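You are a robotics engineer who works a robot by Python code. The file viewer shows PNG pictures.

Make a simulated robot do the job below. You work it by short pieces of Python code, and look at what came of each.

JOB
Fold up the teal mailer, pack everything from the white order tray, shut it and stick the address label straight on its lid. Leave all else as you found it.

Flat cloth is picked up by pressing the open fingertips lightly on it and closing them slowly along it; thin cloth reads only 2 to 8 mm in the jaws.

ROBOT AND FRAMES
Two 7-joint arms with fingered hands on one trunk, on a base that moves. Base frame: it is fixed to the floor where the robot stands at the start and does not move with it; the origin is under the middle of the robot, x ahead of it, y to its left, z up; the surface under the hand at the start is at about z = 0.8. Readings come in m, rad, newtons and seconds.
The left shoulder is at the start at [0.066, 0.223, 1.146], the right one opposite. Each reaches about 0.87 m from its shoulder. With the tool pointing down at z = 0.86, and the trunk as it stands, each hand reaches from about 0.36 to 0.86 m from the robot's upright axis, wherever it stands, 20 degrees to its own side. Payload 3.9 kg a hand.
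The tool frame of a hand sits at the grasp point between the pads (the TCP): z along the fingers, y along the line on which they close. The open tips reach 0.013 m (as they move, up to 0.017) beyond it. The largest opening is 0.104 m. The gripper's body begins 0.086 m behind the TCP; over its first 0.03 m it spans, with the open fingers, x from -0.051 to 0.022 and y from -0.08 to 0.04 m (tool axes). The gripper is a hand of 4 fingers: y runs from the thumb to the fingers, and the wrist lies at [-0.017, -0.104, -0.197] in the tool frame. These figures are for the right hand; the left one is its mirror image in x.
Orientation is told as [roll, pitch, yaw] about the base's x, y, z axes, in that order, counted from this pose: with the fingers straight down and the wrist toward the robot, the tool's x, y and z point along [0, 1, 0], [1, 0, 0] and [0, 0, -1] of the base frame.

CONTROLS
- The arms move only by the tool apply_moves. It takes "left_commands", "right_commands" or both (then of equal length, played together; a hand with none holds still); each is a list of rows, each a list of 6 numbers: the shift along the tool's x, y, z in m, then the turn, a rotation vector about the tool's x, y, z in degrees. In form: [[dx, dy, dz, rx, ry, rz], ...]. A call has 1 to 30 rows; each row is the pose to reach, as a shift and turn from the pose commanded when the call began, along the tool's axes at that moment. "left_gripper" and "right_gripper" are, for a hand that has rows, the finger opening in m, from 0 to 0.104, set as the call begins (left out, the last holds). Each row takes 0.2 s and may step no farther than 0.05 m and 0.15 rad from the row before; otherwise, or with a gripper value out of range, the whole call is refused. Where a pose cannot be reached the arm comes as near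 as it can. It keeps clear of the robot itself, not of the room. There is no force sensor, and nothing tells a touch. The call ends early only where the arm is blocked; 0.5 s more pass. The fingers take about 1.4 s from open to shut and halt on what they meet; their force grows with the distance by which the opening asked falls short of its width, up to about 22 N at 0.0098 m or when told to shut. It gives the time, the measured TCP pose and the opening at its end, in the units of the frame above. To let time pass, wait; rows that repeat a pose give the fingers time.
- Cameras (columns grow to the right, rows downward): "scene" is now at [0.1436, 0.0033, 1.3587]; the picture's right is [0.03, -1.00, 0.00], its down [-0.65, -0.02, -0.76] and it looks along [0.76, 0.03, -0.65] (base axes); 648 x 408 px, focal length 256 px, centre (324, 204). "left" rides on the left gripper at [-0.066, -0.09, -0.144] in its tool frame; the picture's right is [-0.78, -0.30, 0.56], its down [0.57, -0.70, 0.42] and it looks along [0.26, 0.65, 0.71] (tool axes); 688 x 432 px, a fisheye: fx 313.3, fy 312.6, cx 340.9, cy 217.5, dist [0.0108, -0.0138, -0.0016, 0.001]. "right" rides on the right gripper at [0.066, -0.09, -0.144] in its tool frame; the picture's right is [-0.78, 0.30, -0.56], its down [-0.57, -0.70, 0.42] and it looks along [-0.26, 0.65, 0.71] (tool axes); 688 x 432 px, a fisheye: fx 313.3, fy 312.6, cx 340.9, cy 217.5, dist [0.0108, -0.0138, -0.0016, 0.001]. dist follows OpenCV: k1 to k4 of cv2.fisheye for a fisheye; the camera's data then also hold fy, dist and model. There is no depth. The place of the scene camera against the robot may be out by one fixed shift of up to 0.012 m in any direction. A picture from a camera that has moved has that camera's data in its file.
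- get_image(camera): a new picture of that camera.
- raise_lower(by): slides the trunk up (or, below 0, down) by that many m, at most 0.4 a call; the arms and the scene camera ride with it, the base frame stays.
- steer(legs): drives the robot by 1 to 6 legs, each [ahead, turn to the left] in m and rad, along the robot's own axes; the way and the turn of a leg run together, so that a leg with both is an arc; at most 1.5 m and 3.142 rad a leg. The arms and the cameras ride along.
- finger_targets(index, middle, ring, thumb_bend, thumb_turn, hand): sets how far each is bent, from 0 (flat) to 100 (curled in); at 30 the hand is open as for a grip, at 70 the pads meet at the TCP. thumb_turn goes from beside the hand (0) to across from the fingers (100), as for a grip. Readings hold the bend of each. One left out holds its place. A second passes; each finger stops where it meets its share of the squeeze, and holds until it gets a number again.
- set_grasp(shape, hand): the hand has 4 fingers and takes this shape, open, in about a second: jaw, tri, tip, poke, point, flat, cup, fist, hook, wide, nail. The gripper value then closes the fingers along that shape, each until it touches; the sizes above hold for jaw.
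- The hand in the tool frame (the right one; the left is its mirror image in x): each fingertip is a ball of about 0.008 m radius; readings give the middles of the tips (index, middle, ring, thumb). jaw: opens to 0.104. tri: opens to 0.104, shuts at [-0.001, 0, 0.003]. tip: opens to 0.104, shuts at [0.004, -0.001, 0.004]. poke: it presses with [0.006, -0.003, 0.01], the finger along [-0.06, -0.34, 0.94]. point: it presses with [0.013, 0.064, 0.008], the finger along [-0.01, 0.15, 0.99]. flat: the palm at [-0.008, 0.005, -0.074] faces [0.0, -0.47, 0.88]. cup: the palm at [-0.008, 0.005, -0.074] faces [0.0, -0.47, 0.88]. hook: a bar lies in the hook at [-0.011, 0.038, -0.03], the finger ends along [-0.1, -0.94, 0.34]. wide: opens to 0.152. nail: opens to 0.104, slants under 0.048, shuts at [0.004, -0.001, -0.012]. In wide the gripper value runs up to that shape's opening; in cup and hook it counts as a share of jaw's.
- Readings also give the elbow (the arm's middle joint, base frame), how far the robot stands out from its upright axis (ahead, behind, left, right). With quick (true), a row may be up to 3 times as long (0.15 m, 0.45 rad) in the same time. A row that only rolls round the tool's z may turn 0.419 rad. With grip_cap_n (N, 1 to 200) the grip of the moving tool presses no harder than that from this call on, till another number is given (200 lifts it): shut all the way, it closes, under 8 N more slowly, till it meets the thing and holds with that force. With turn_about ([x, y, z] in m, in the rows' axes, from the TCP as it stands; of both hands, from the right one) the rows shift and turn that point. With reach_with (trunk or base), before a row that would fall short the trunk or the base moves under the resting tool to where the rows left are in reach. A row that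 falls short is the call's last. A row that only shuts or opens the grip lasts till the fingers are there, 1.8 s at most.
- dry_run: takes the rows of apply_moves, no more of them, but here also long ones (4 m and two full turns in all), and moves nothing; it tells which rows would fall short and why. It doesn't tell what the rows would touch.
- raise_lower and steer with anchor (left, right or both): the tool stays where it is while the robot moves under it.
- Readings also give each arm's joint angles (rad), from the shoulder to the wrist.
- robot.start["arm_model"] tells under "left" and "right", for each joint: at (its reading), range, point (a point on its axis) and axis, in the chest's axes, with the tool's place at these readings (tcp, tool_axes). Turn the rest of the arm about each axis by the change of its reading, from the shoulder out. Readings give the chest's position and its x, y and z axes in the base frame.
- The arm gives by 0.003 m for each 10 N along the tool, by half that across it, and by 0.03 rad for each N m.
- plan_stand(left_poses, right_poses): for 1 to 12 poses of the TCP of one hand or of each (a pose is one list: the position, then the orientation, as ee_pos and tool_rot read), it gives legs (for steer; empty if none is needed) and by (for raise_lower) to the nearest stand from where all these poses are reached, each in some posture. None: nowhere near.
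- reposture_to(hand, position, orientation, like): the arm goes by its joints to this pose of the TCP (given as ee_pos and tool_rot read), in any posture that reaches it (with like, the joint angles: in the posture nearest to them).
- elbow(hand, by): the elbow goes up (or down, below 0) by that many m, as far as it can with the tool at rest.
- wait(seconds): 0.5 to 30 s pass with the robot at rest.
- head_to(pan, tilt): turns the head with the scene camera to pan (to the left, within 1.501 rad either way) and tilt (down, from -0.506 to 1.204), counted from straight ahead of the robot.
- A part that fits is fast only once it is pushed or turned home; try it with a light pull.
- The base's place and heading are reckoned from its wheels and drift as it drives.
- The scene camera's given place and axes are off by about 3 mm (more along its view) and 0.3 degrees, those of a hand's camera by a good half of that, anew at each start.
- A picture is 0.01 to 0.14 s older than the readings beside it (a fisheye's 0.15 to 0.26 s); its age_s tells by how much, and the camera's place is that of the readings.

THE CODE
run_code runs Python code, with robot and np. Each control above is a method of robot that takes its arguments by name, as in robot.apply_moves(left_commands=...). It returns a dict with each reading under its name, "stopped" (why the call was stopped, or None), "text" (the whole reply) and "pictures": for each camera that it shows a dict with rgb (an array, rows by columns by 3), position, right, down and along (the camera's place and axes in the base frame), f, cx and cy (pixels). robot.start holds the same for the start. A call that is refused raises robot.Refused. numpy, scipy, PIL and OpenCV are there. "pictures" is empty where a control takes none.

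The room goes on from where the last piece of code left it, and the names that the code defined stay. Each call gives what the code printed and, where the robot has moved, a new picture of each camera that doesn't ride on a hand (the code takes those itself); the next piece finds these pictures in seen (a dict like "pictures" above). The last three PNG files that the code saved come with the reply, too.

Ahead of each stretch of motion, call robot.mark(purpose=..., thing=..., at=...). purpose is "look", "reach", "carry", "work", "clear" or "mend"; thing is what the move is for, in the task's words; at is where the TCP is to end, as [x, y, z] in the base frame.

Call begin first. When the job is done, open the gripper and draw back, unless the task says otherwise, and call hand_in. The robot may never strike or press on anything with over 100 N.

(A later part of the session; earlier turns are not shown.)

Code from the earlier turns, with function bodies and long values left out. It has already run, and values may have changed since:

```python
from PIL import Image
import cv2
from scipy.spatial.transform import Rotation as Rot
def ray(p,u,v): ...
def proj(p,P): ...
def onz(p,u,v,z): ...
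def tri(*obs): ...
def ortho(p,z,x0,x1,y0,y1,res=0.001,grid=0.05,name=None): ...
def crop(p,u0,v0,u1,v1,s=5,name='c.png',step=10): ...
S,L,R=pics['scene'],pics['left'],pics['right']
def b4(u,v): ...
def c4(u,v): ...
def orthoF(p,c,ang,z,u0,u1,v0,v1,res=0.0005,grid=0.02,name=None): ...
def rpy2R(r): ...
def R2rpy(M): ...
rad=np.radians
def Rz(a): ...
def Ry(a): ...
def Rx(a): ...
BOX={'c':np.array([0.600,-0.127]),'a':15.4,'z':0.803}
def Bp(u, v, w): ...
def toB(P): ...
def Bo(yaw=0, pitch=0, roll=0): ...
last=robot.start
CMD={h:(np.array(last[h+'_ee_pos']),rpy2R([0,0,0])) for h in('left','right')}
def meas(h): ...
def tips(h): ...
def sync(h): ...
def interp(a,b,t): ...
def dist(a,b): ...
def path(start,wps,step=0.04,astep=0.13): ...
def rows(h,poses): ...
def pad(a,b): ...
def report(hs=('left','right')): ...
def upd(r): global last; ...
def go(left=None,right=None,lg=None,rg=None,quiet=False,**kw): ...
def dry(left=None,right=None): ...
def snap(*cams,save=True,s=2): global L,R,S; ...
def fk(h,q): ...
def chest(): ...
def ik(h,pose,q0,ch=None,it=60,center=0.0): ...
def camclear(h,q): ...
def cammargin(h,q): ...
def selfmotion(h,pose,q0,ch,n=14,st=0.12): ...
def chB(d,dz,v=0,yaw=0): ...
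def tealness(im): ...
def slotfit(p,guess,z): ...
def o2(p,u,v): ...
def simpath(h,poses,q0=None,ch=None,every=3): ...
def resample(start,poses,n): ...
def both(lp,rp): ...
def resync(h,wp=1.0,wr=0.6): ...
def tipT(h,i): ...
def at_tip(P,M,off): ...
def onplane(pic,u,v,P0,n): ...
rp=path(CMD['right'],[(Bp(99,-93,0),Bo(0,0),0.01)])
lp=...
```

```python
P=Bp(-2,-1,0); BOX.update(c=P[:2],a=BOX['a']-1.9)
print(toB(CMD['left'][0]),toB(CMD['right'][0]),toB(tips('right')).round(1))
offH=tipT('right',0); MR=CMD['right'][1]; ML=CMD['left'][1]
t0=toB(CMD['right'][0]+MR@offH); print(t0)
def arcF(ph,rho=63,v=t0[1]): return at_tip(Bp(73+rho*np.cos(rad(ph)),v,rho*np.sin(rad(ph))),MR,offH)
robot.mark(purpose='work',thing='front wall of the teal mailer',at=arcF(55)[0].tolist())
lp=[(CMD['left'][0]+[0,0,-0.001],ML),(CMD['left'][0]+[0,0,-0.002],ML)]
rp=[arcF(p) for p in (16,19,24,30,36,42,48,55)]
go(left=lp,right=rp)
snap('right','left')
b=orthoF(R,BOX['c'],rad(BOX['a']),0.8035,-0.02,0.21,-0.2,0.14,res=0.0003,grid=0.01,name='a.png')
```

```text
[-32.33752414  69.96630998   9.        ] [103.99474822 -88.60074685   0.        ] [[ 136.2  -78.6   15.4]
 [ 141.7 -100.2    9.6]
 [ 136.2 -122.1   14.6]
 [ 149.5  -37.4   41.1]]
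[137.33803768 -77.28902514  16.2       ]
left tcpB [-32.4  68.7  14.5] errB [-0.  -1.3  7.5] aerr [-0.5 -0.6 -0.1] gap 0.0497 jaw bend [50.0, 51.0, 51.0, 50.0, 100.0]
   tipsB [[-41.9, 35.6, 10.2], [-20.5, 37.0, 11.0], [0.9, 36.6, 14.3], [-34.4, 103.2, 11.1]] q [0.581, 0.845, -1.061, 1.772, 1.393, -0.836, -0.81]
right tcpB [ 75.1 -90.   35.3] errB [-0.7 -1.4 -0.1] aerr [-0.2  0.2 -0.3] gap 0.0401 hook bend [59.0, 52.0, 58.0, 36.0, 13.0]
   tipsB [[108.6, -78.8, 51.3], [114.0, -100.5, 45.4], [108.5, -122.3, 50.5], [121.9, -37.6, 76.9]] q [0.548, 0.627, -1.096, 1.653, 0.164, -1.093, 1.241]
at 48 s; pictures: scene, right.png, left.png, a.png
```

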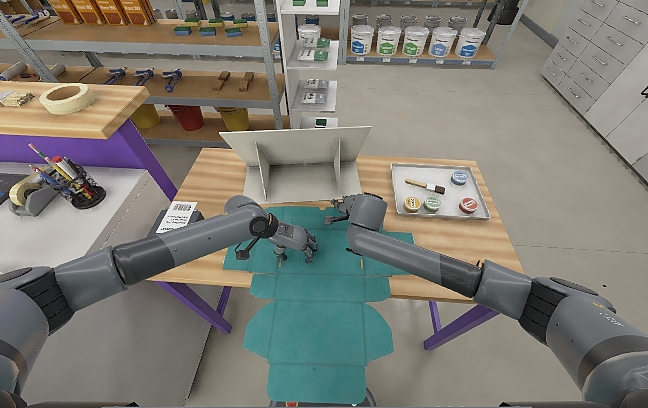

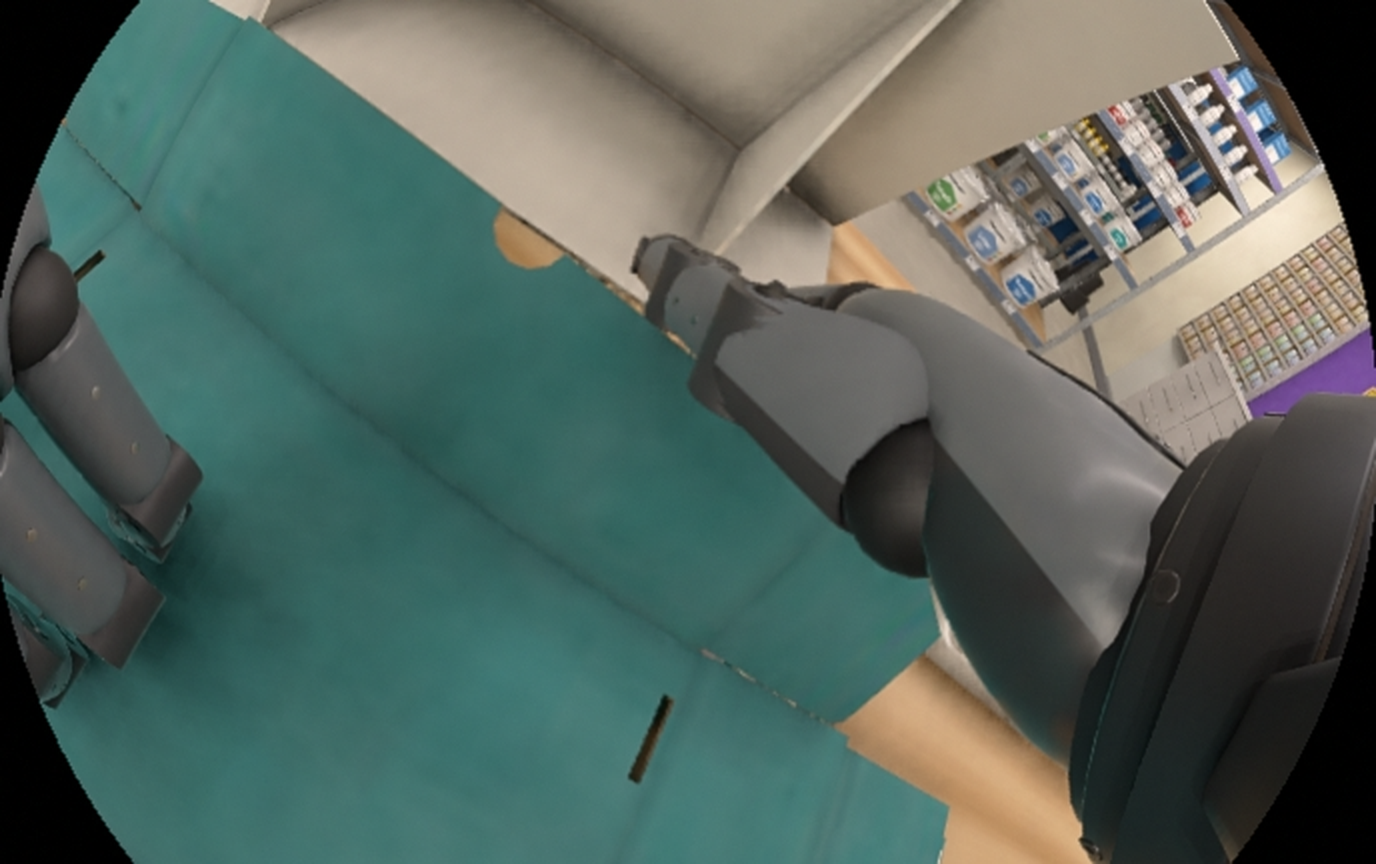

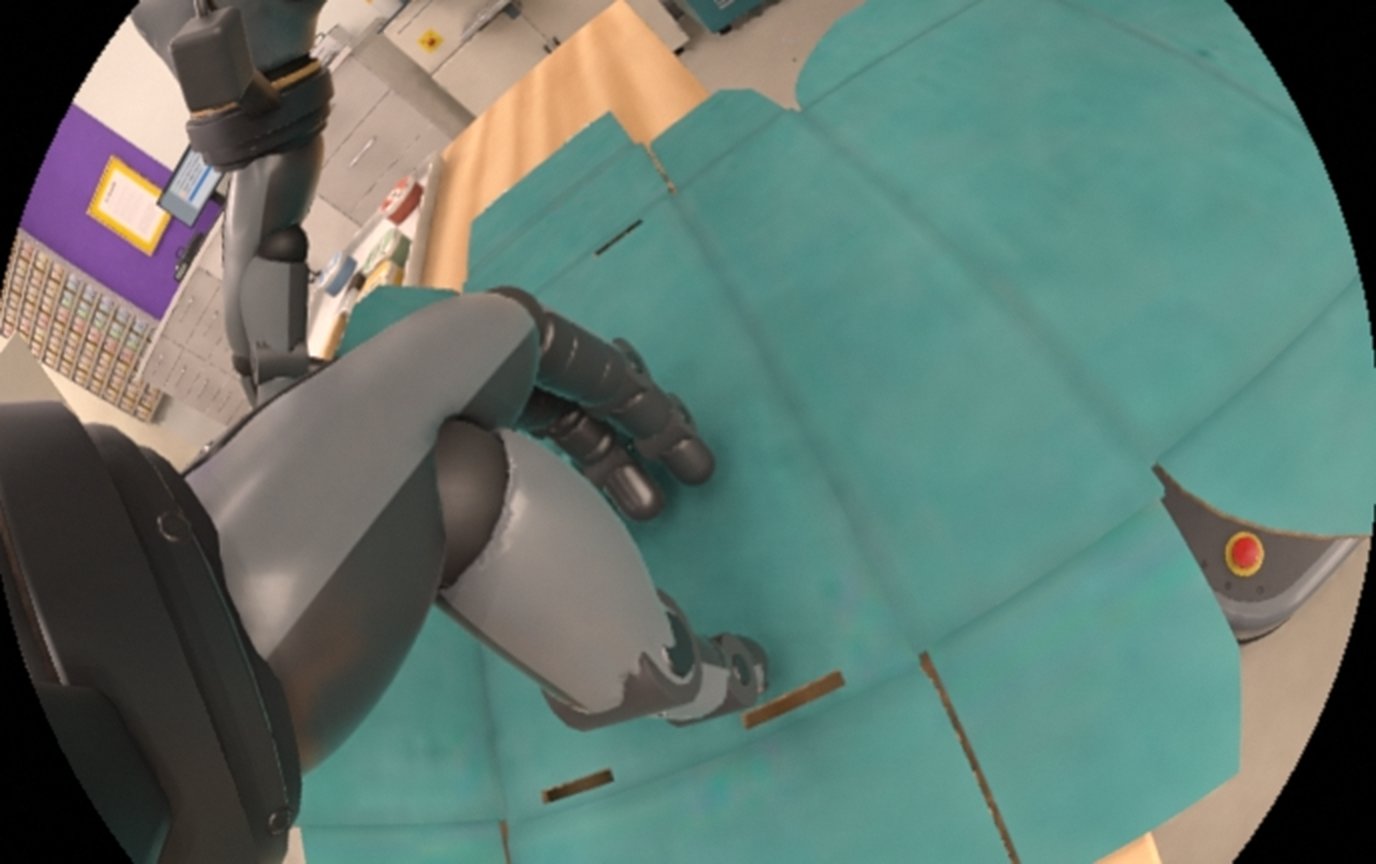

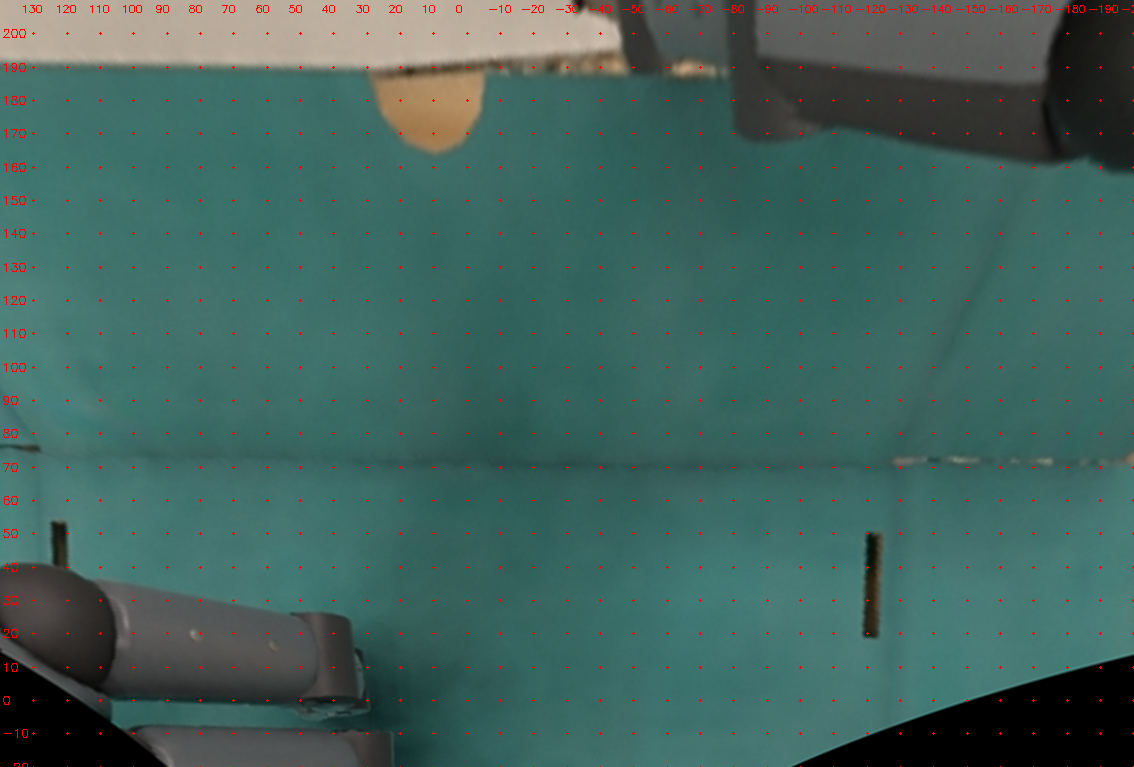

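```python
robot.mark(purpose='work',thing='front wall of the teal mailer',at=arcF(103)[0].tolist())
go(right=[arcF(p) for p in (63,71,79,87,95,100,103)]); report(['left'])
snap('right',save=False); Ra=R
go(right=[arcF(p) for p in (95,85,75,65)]); report(['left'])
snap('right','left')
def overlay(p,polys,name,s=2,col=(255,0,0)):
    im=np.ascontiguousarray(cv2.resize(p['rgb'],None,fx=s,fy=s,interpolation=cv2.INTER_CUBIC))
    for pl in polys:
        pts=[]
        for a,b in zip(pl[:-1],pl[1:]):
            pts+=[Bp(*(np.array(a)+(np.array(b)-np.array(a))*t)) for t in np.linspace(0,1,12)]
        uv=(proj(p,np.array(pts))+0.5)*s-0.5
        cv2.polylines(im,[(uv*16).astype(np.int32)],False,col,1,cv2.LINE_AA,4)
    Image.fromarray(im).save(name)
def fw(th): return [(73,122,0),(73+75*np.cos(rad(th)),122,75*np.sin(rad(th))),(73+75*np.cos(rad(th)),-122,75*np.sin(rad(th))),(73,-122,0),(73,122,0)]
overlay(Ra,[fw(110)],'a.png'); overlay(R,[fw(t) for t in(70,80,90)],'right.png')
```

```text
right tcpB [ 25.3 -90.1  47.4] errB [-0.2 -1.5  2.2] aerr [-0.1 -0.2 -0.3] gap 0.04 hook bend [60.0, 52.0, 58.0, 36.0, 13.0]
   tipsB [[58.6, -78.9, 63.7], [64.0, -100.6, 57.8], [57.1, -122.1, 62.7], [71.8, -37.8, 89.4]] q [0.461, 0.696, -1.112, 1.847, 0.084, -1.18, 1.299]
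left tcpB [-32.   68.   14.4] errB [ 0.3 -2.   7.4] aerr [-0.3 -0.2 -0. ] gap 0.0504 jaw bend [50.0, 49.0, 51.0, 51.0, 100.0]
   tipsB [[-41.5, 34.9, 10.0], [-20.1, 34.8, 10.8], [1.3, 36.0, 13.8], [-34.1, 100.9, 10.9]] q [0.583, 0.838, -1.065, 1.761, 1.391, -0.838, -0.806]
right tcpB [ 65.1 -89.5  40.3] errB [-1.2 -0.9 -0.6] aerr [-0.2  0.  -0.2] gap 0.0398 hook bend [60.0, 52.0, 58.0, 36.0, 13.0]
   tipsB [[98.5, -78.2, 56.4], [104.0, -99.9, 50.6], [97.8, -120.6, 55.6], [111.7, -37.0, 82.1]] q [0.527, 0.641, -1.094, 1.702, 0.147, -1.119, 1.248]
left tcpB [-32.1  67.8  14.1] errB [ 0.3 -2.2  7.1] aerr [-0.3 -0.1  0.3] gap 0.0499 jaw bend [50.0, 52.0, 51.0, 51.0, 100.0]
   tipsB [[-41.4, 34.7, 9.7], [-20.3, 37.0, 10.7], [1.4, 35.9, 13.4], [-33.3, 101.4, 10.5]] q [0.583, 0.836, -1.066, 1.761, 1.388, -0.84, -0.799]
at 52 s; pictures: scene, left.png, a.png, right.png
```

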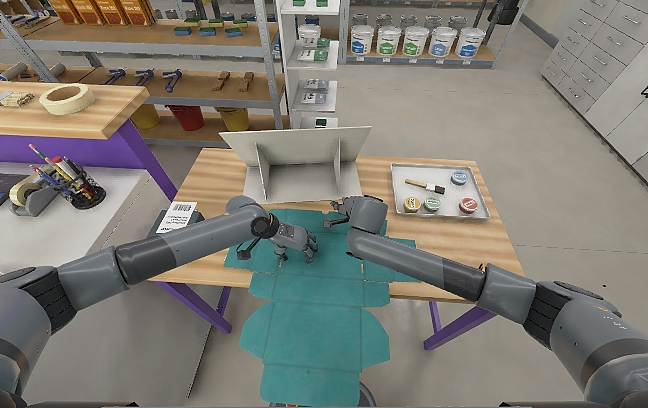

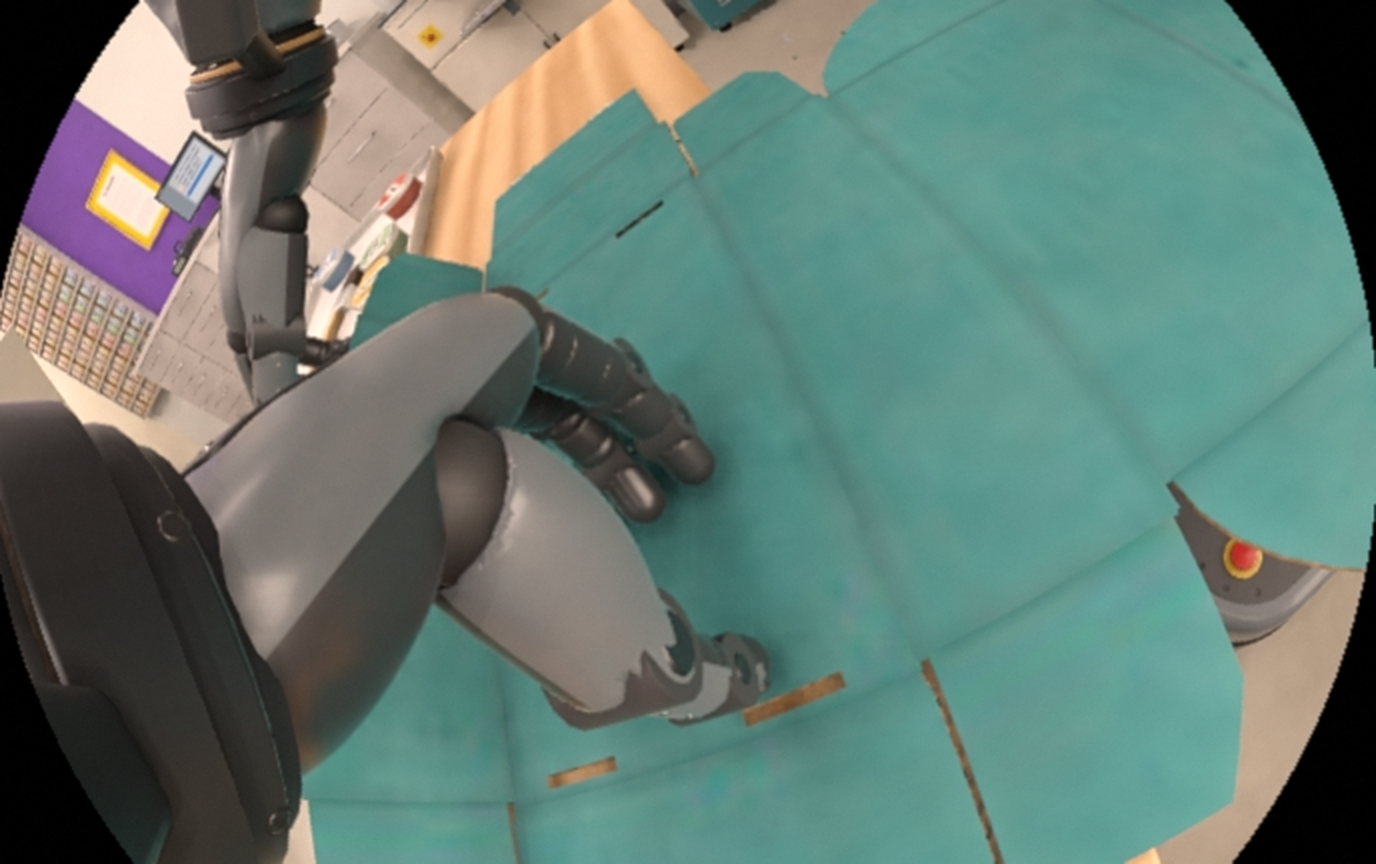

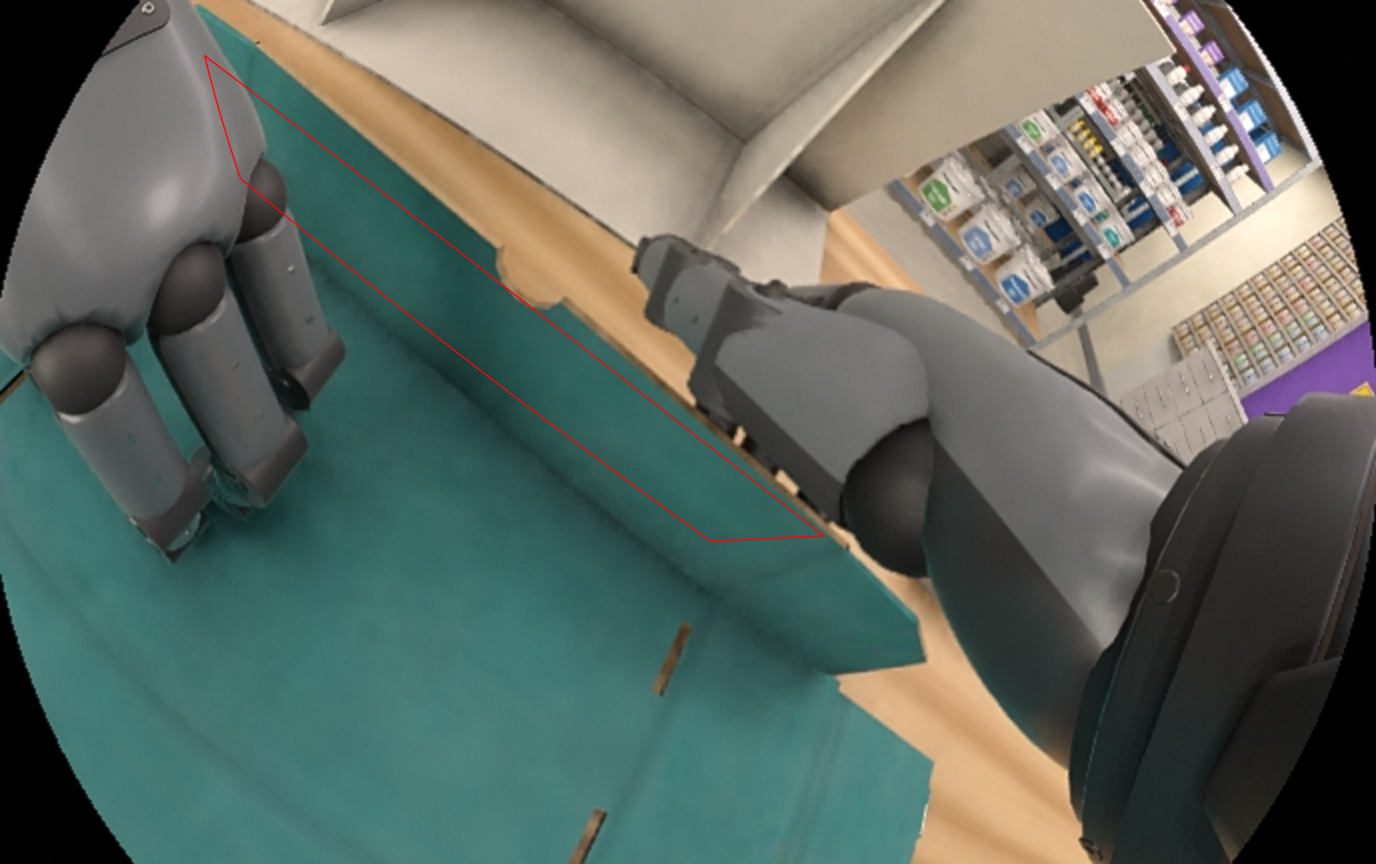

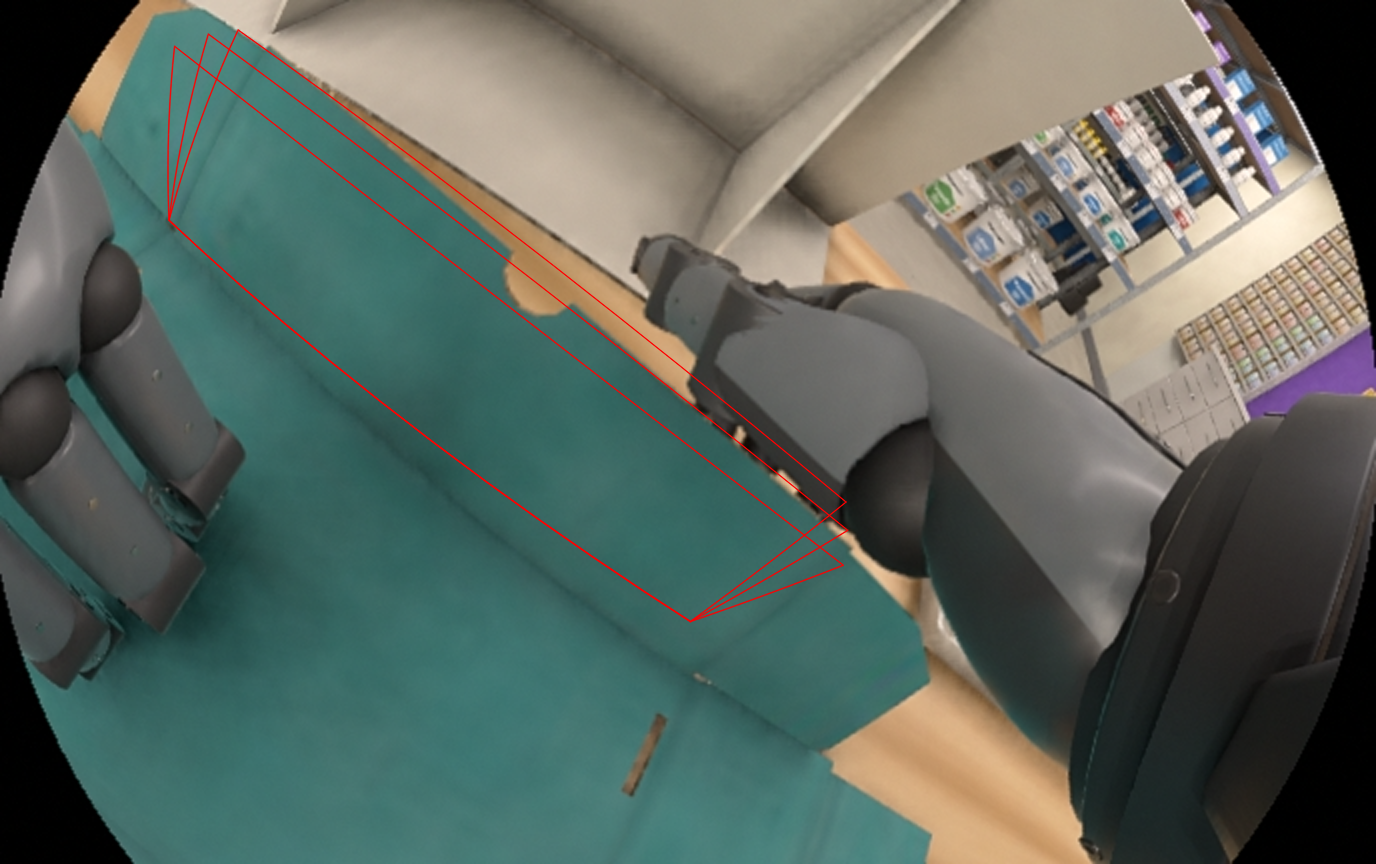

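```python
from scipy.optimize import least_squares
def mir(pl): return [(u,-v) for u,v in pl]
def miu(pl): return [(-u,v) for u,v in pl]
ear=[(76,121),(146,121),(143,165),(130,189.5),(78,189.5),(76,187)]
dust=[(-151,113.5),(-156,132),(-172,153),(-190,168),(-210,179),(-261,179),(-286,113.5)]
PAN={'base':(None,None,None,[(73.4,124.5),(73.4,-124.5),(-73.4,-124.5),(-73.4,124.5)]),
'F':('base',(73.4,0),(0,-1),[(73.4,121),(148,121),(148,11),(137,0),(148,-11),(148,-121),(73.4,-121)]),
'K':('base',(-73.4,0),(0,1),[(-73.4,121),(-148.5,121),(-148.5,-121),(-73.4,-121)]),
'FL':('F',(0,121),(1,0),ear),'FR':('F',(0,-121),(-1,0),mir(ear)),'KL':('K',(0,121),(1,0),miu(ear)),'KR':('K',(0,-121),(-1,0),mir(miu(ear))),
'lid':('K',(-148.5,0),(0,1),[(-148.5,113.5),(-290,113.5),(-290,-113.5),(-148.5,-113.5)]),
'T':('lid',(-290,0),(0,1),[(-290,108),(-340,108),(-353,103),(-358,90),(-358,-90),(-353,-103),(-340,-108),(-290,-108)]),
'DL':('lid',(0,113.5),(1,0),dust),'DR':('lid',(0,-113.5),(-1,0),mir(dust))}
for nm,sg in(('L',1),('R',-1)):
    f=(lambda x:x) if sg>0 else mir
    PAN['A'+nm]=('base',(0,124.5*sg),(sg,0),f([(74,124.5),(74,201),(-74,201),(-74,124.5)]))
    PAN['B'+nm]=('A'+nm,(0,201*sg),(sg,0),f([(69.5,201),(69.5,208),(-69.5,208),(-69.5,201)]))
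    PAN['C'+nm]=('B'+nm,(0,208*sg),(sg,0),f([(69.5,208),(66.5,280),(50,280),(50,283),(26,283),(26,280),(-26,280),(-26,283),(-50,283),(-50,280),(-66.5,280),(-69.5,208)]))
ST={k:0. for k in PAN if k!='base'}; ST.update(du=0.,dv=0.,dw=0.,da=0.,pit=0.,rol=0.)
def ptf(st,k):
    if k=='base': return Rz(st['da'])@Ry(st['pit'])@Rx(st['rol']),np.array([st['du'],st['dv'],st['dw']])
    par,h0,ax,_=PAN[k]; M,t=ptf(st,par); h0=np.array([*h0,0.]); Rk=Rot.from_rotvec(np.array([*ax,0.])*rad(st[k])).as_matrix()
    return M@Rk, M@(h0-Rk@h0)+t
def pp(k,u,v,n=0,st=None):
    M,t=ptf(st or ST,k); return M@np.array([u,v,n],float)+t
def polys(st=None):
    out=[[pp(k,*x,st=st) for x in P[3]+P[3][:1]] for k,P in PAN.items()]
    for a in(1,-1):
        for b in(1,-1): out.append([pp('base',a*u,b*v,st=st) for u,v in[(23,115),(53,115),(53,120),(23,120),(23,115)]])
    return out
def fit(obs,free):
    def f(x):
        st=dict(ST); st.update(zip(free,x))
        return np.concatenate([(proj(p,Bp(*pp(k,*uv,st=st)))-(np.array(px)/2-0.25)) for p,px,k,uv in obs])
    r=least_squares(f,[ST[k] for k in free],loss='soft_l1',f_scale=2); ST.update(zip(free,map(float,r.x)))
    print({k:round(ST[k],1) for k in free},'res',np.abs(r.fun).reshape(-1,2).max(1).round(1))
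def rebase():
    P=Bp(ST['du'],ST['dv'],0); BOX.update(c=P[:2],a=BOX['a']+ST['da']); ST.update(du=0.,dv=0.,da=0.); print(BOX)
def ov(*cams):
    for c in cams: overlay({'scene':S,'left':L,'right':R}[c],polys(),c+'.png')
ST['F']=100
obs=[(Ra,(672,660),'base',(38,-117.5)),(Ra,(838,681),'AR',(74,-201)),(Ra,(933,763),'CR',(66.5,-280)),(Ra,(926,661),'FR',(76,-189.5)),(Ra,(500,246),'F',(148,11)),(Ra,(568,299),'F',(148,-11)),(Ra,(258,42),'F',(148,121)),(Ra,(848,546),'F',(148,-121))]
obs[3]=(Ra,(926,661),'FR',(130,-189.5))
fit(obs,['du','dv','da','F','pit','dw'])
ST.update(pit=0,dw=0)
obs=[(R,(644,755),'base',(38,-117.5)),(R,(833,760),'AR',(74,-201)),(R,(931,834),'CR',(66.5,-280)),(R,(931,680),'FR',(130,-189.5)),(R,(514,254),'F',(148,11)),(R,(576,303),'F',(148,-11)),(R,(270,45),'F',(148,121)),(R,(850,546),'F',(148,-121)),
(L,(795,699),'base',(-38,117.5)),(L,(583,772),'base',(38,117.5)),(L,(640,219),'base',(-38,-117.5)),(L,(633,90),'CR',(-66.5,-280)),(L,(497,201),'CR',(66.5,-280))]
fit(obs,['du','dv','da','F']); ov('right','left')
```

```text
{'du': -11.3, 'dv': -4.8, 'da': -3.6, 'F': 97.1, 'pit': 1.5, 'dw': 1.3} res [0.6 1.6 0.3 0.9 0.7 2.7 0.9 0.3]
{'du': -12.0, 'dv': -5.3, 'da': -3.2, 'F': 61.3} res [1.5 2.1 0.8 1.2 0.5 1.6 3.9 0.6 1.3 1.9 2.1 0.6 1.5]
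at 52 s; pictures: right.png, left.png
```

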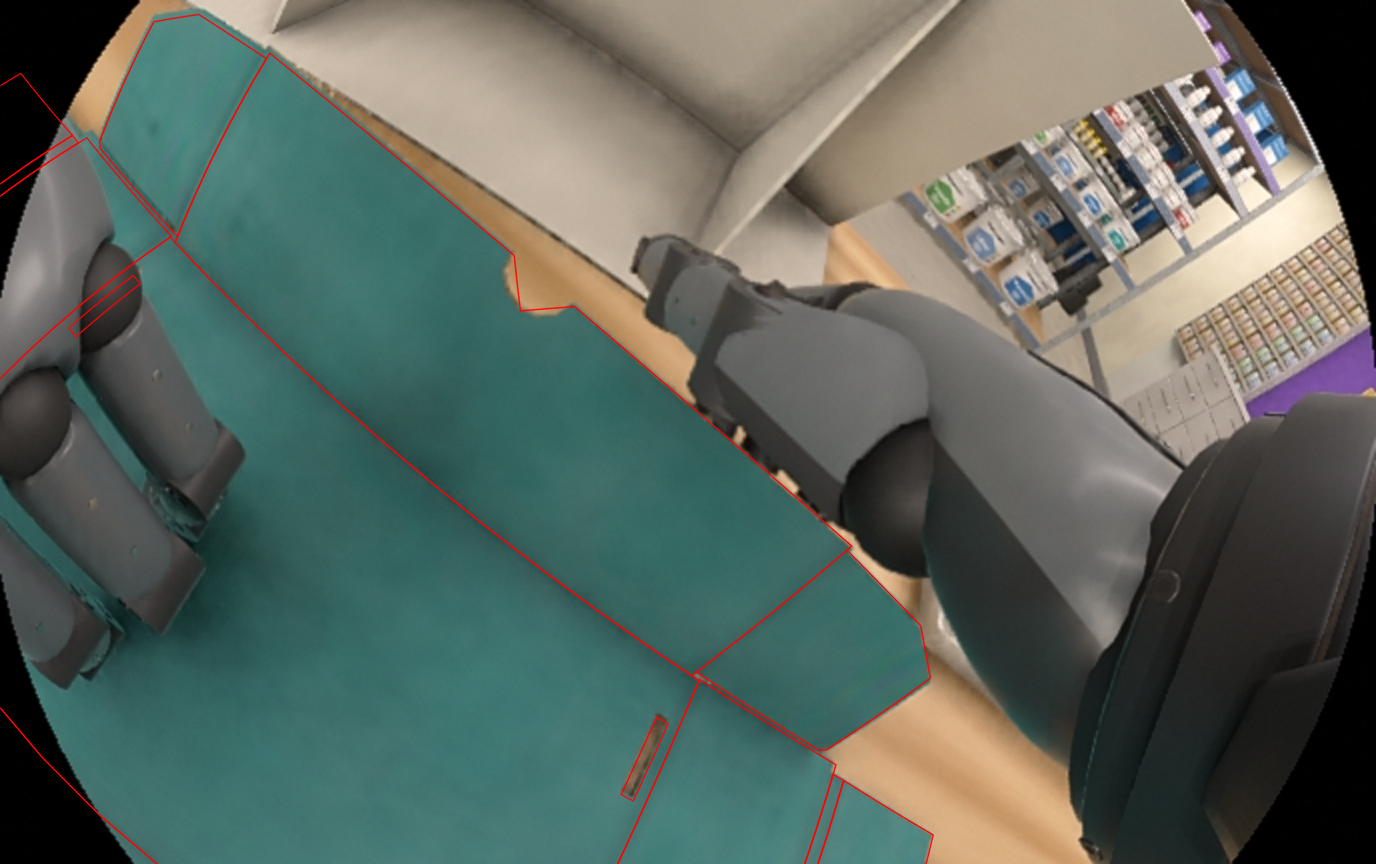

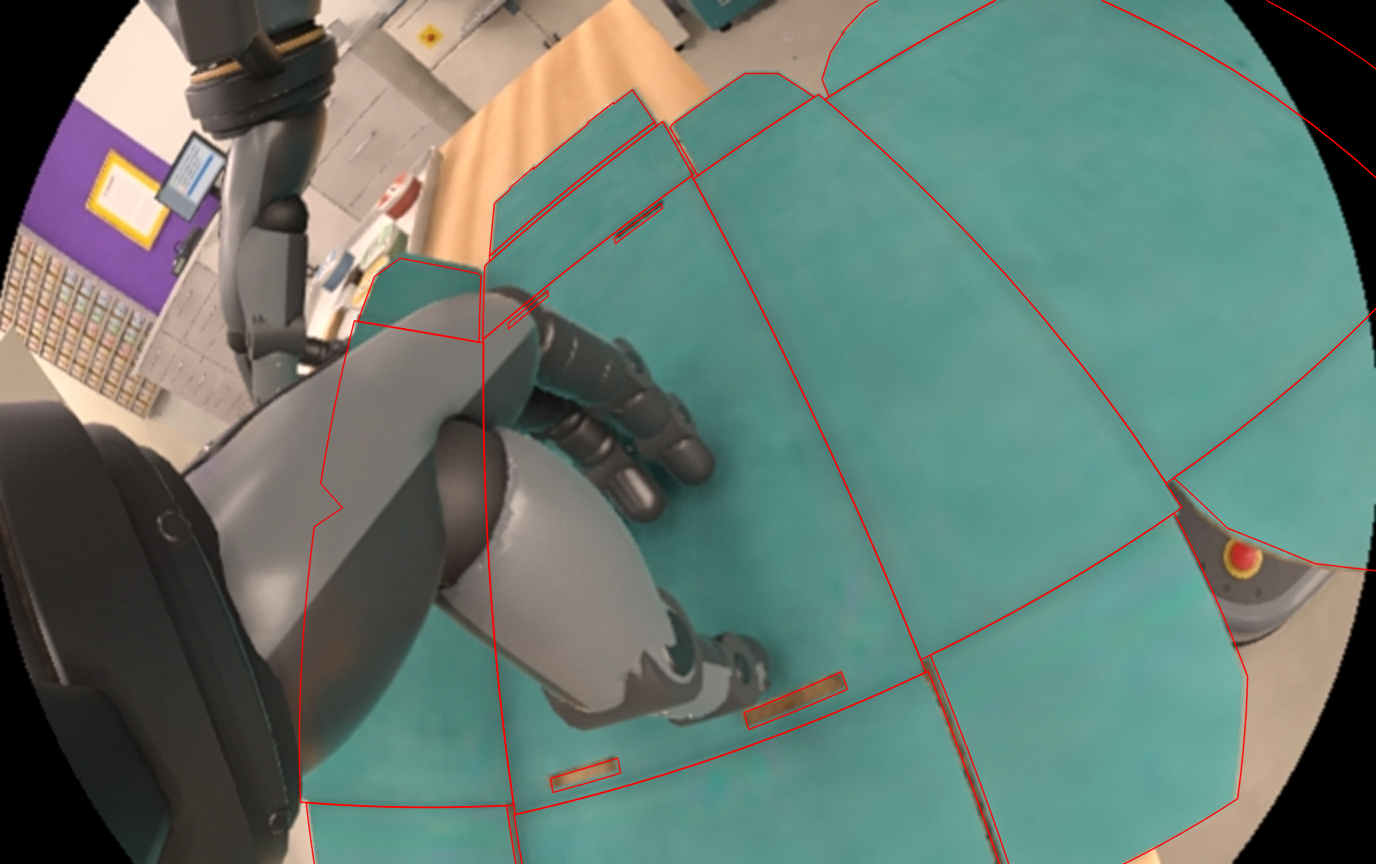

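```python
rebase()
ML=Bo(-90); MR=Bo(0,0)
l0=toB(CMD['left'][0]); t0=toB(CMD['right'][0]+CMD['right'][1]@offH); print(l0,t0)
def arcF(ph,rho=63,v=-62): return at_tip(Bp(73.4+rho*np.cos(rad(ph)),v,rho*np.sin(rad(ph))),MR,offH)
robot.mark(purpose='reach',thing='base of the teal mailer, to hold it down',at=Bp(-44,42,7).tolist())
rp=path(CMD['right'],[arcF(38,64,-68)+(0.008,)])
lp=[CMD['left']]*1+path(CMD['left'],[(Bp(l0[0],l0[1],22),CMD['left'][1],0.008)])
go(left=lp,right=rp,quiet=True)
go(left=path(CMD['left'],[(Bp(-44,42,20),ML,0.012),(Bp(-44,42,12),ML,0.004),(Bp(-44,42,7),ML,0.003)]),lg=0.104)
snap('right','left'); ov('right','left')
```

```text
{'c': array([ 0.58540337, -0.13494902]), 'a': 10.972575459013449, 'z': 0.8035}
[-24.5564172   74.01642626   7.        ] [115.48714296 -65.57594348  57.09739058]
left tcpB [-43.   39.8  10.2] errB [ 1.  -2.2  3.2] aerr [-0.7 -0.2  0.1] gap 0.0958 jaw bend [30.0, 31.0, 30.0, 36.0, 98.0]
   tipsB [[-55.1, -18.9, 7.6], [-31.9, -19.0, 6.9], [-8.5, -20.2, 10.1], [-43.3, 99.3, 9.1]] q [0.606, 0.799, -1.119, 1.789, 1.37, -0.848, -0.812]
at 56 s; pictures: scene, right.png, left.png
```

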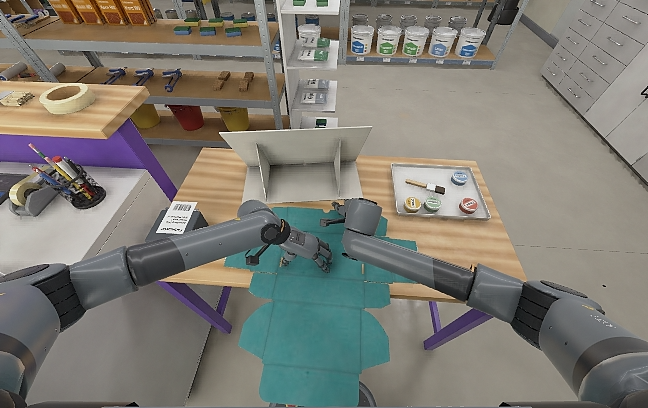

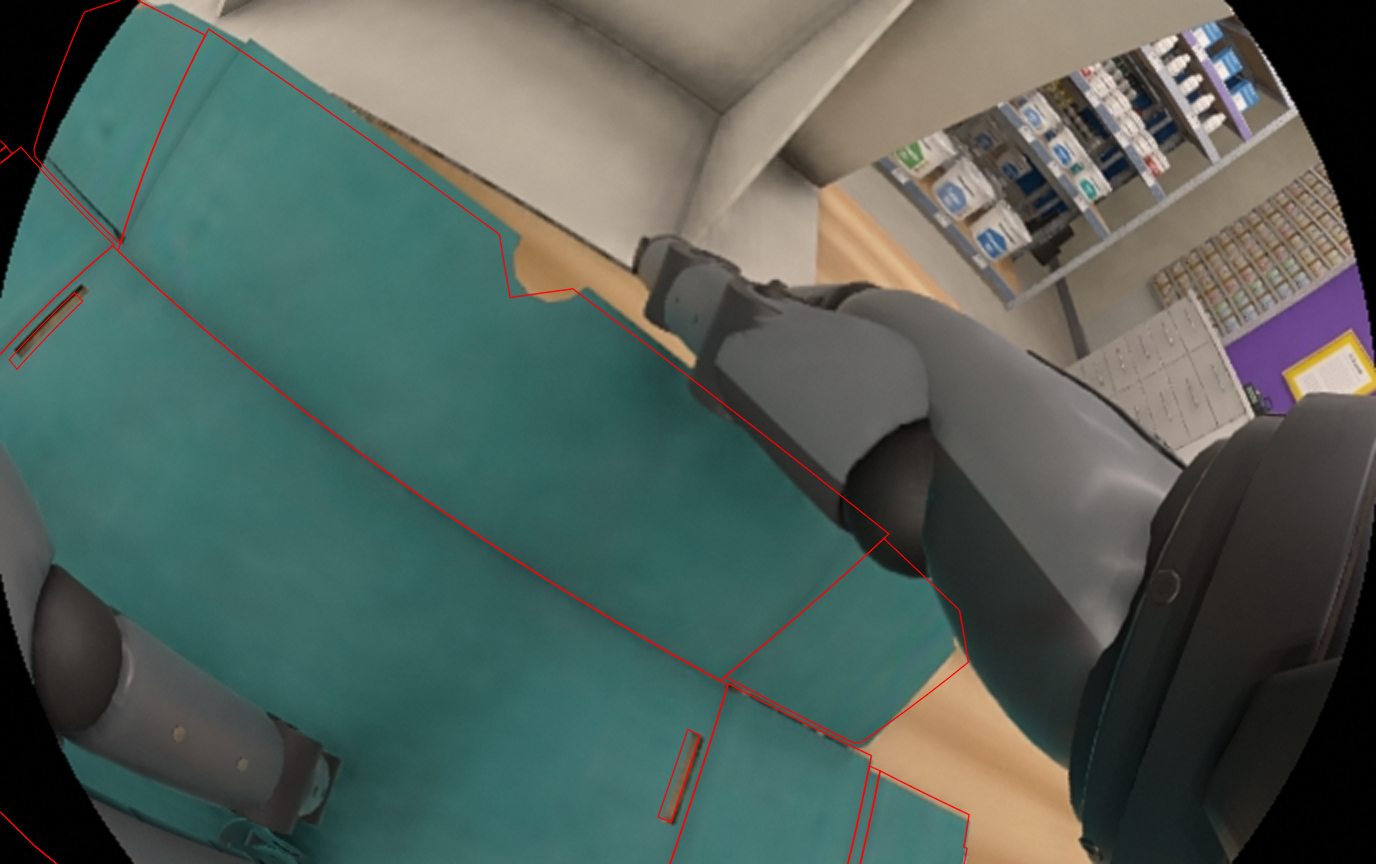

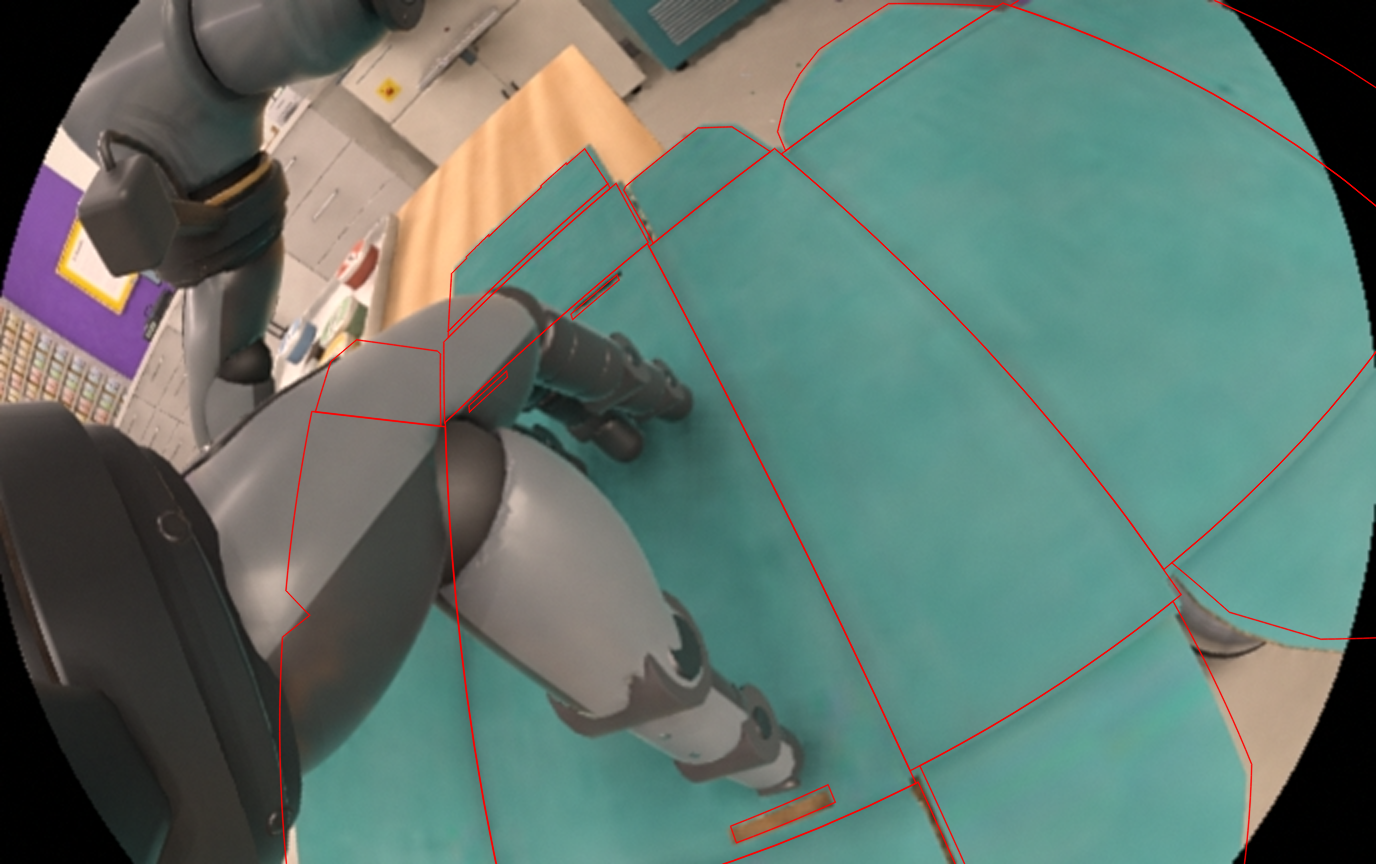

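```python
obs=[(R,(683,778),'base',(38,-117.5)),(R,(50,321),'base',(38,117.5)),(R,(871,757),'AR',(74,-201)),(R,(968,816),'CR',(66.5,-280)),(R,(955,648),'FR',(130,-189.5)),(R,(520,235),'F',(148,11)),(R,(586,287),'F',(148,-11)),(R,(250,39),'F',(148,121))]
fit(obs,['du','dv','da','F']); report(['right'])
t=toB(tips('right'))[0]; print(np.degrees(np.arctan2(t[2],t[0]-73.4)),np.hypot(t[2],t[0]-73.4))
```

```text
{'du': 1.2, 'dv': -0.4, 'da': -0.7, 'F': 48.5} res [1.  1.9 1.1 1.6 1.1 0.3 1.4 0.4]
right tcpB [ 89.5 -80.   23.8] errB [-0.6 -1.8  0.6] aerr [-0.1  0.1  0. ] gap 0.0398 hook bend [59.0, 52.0, 57.0, 36.0, 13.0]
   tipsB [[123.2, -69.7, 39.9], [128.0, -91.5, 34.0], [121.3, -112.1, 39.0], [137.7, -28.9, 65.6]] q [0.534, 0.588, -1.108, 1.613, 0.112, -1.129, 1.332]
38.686482814713756 63.853437726118464
at 56 s; pictures: none, as the robot has not moved
```

```python
rebase(); MR=Bo(0,0)
def arcF(ph,rho=62,v=-76): return at_tip(Bp(73.4+rho*np.cos(rad(ph)),v,rho*np.sin(rad(ph))),MR,offH)
robot.mark(purpose='work',thing='front wall of the teal mailer',at=arcF(134)[0].tolist())
go(left=[(CMD['left'][0]+[0,0,-0.0015],CMD['left'][1])],right=[arcF(p) for p in (46,58,70,82,94,106,116,124,130,134)])
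snap('right','left',save=False); Ra,La=R,L
go(right=[arcF(p) for p in (122,108,94,80,68,60)]); report(['left'])
snap('right','left',save=False)
ST['F']=142; overlay(Ra,polys(),'a.png'); ST['F']=85; ov('right')
```

```text
{'c': array([ 0.58664427, -0.13511446]), 'a': 10.245442979376962, 'z': 0.8035}
left tcpB [-46.   39.2  10.2] errB [-0.3 -2.6  4.7] aerr [-1.1 -0.4 -0.3] gap 0.0939 jaw bend [30.0, 29.0, 30.0, 38.0, 98.0]
   tipsB [[-57.8, -19.5, 8.0], [-34.5, -22.1, 7.6], [-11.2, -20.5, 10.6], [-47.1, 94.6, 7.6]] q [0.602, 0.796, -1.117, 1.785, 1.379, -0.843, -0.827]
right tcpB [ -2.8 -86.   34.1] errB [0.6 0.2 5.7] aerr [-0.1 -0.3  0.2] gap 0.0395 hook bend [61.0, 51.0, 58.0, 36.0, 13.0]
   tipsB [[30.5, -75.3, 52.0], [36.2, -97.3, 44.1], [28.0, -119.0, 49.5], [44.9, -34.7, 76.2]] q [0.354, 0.695, -1.145, 1.916, -0.052, -1.264, 1.424]
right tcpB [ 71.3 -86.6  38.2] errB [ 0.6 -0.4  0.7] aerr [-0.1  0.1  0.2] gap 0.0398 hook bend [59.0, 53.0, 58.0, 36.0, 13.0]
   tipsB [[105.9, -75.8, 54.2], [108.3, -97.4, 48.0], [104.2, -119.1, 53.2], [119.3, -35.5, 80.1]] q [0.494, 0.642, -1.093, 1.73, 0.099, -1.187, 1.342]
left tcpB [-45.5  39.4  10.7] errB [ 0.3 -2.4  5.2] aerr [-1.2 -0.7 -0.1] gap 0.104 jaw bend [30.0, 30.0, 30.0, 30.0, 98.0]
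   tipsB [[-57.0, -19.4, 8.7], [-34.2, -19.6, 8.5], [-10.4, -20.2, 11.5], [-45.6, 98.9, 8.9]] q [0.602, 0.799, -1.114, 1.789, 1.379, -0.841, -0.824]
at 62 s; pictures: scene, a.png, right.png
```

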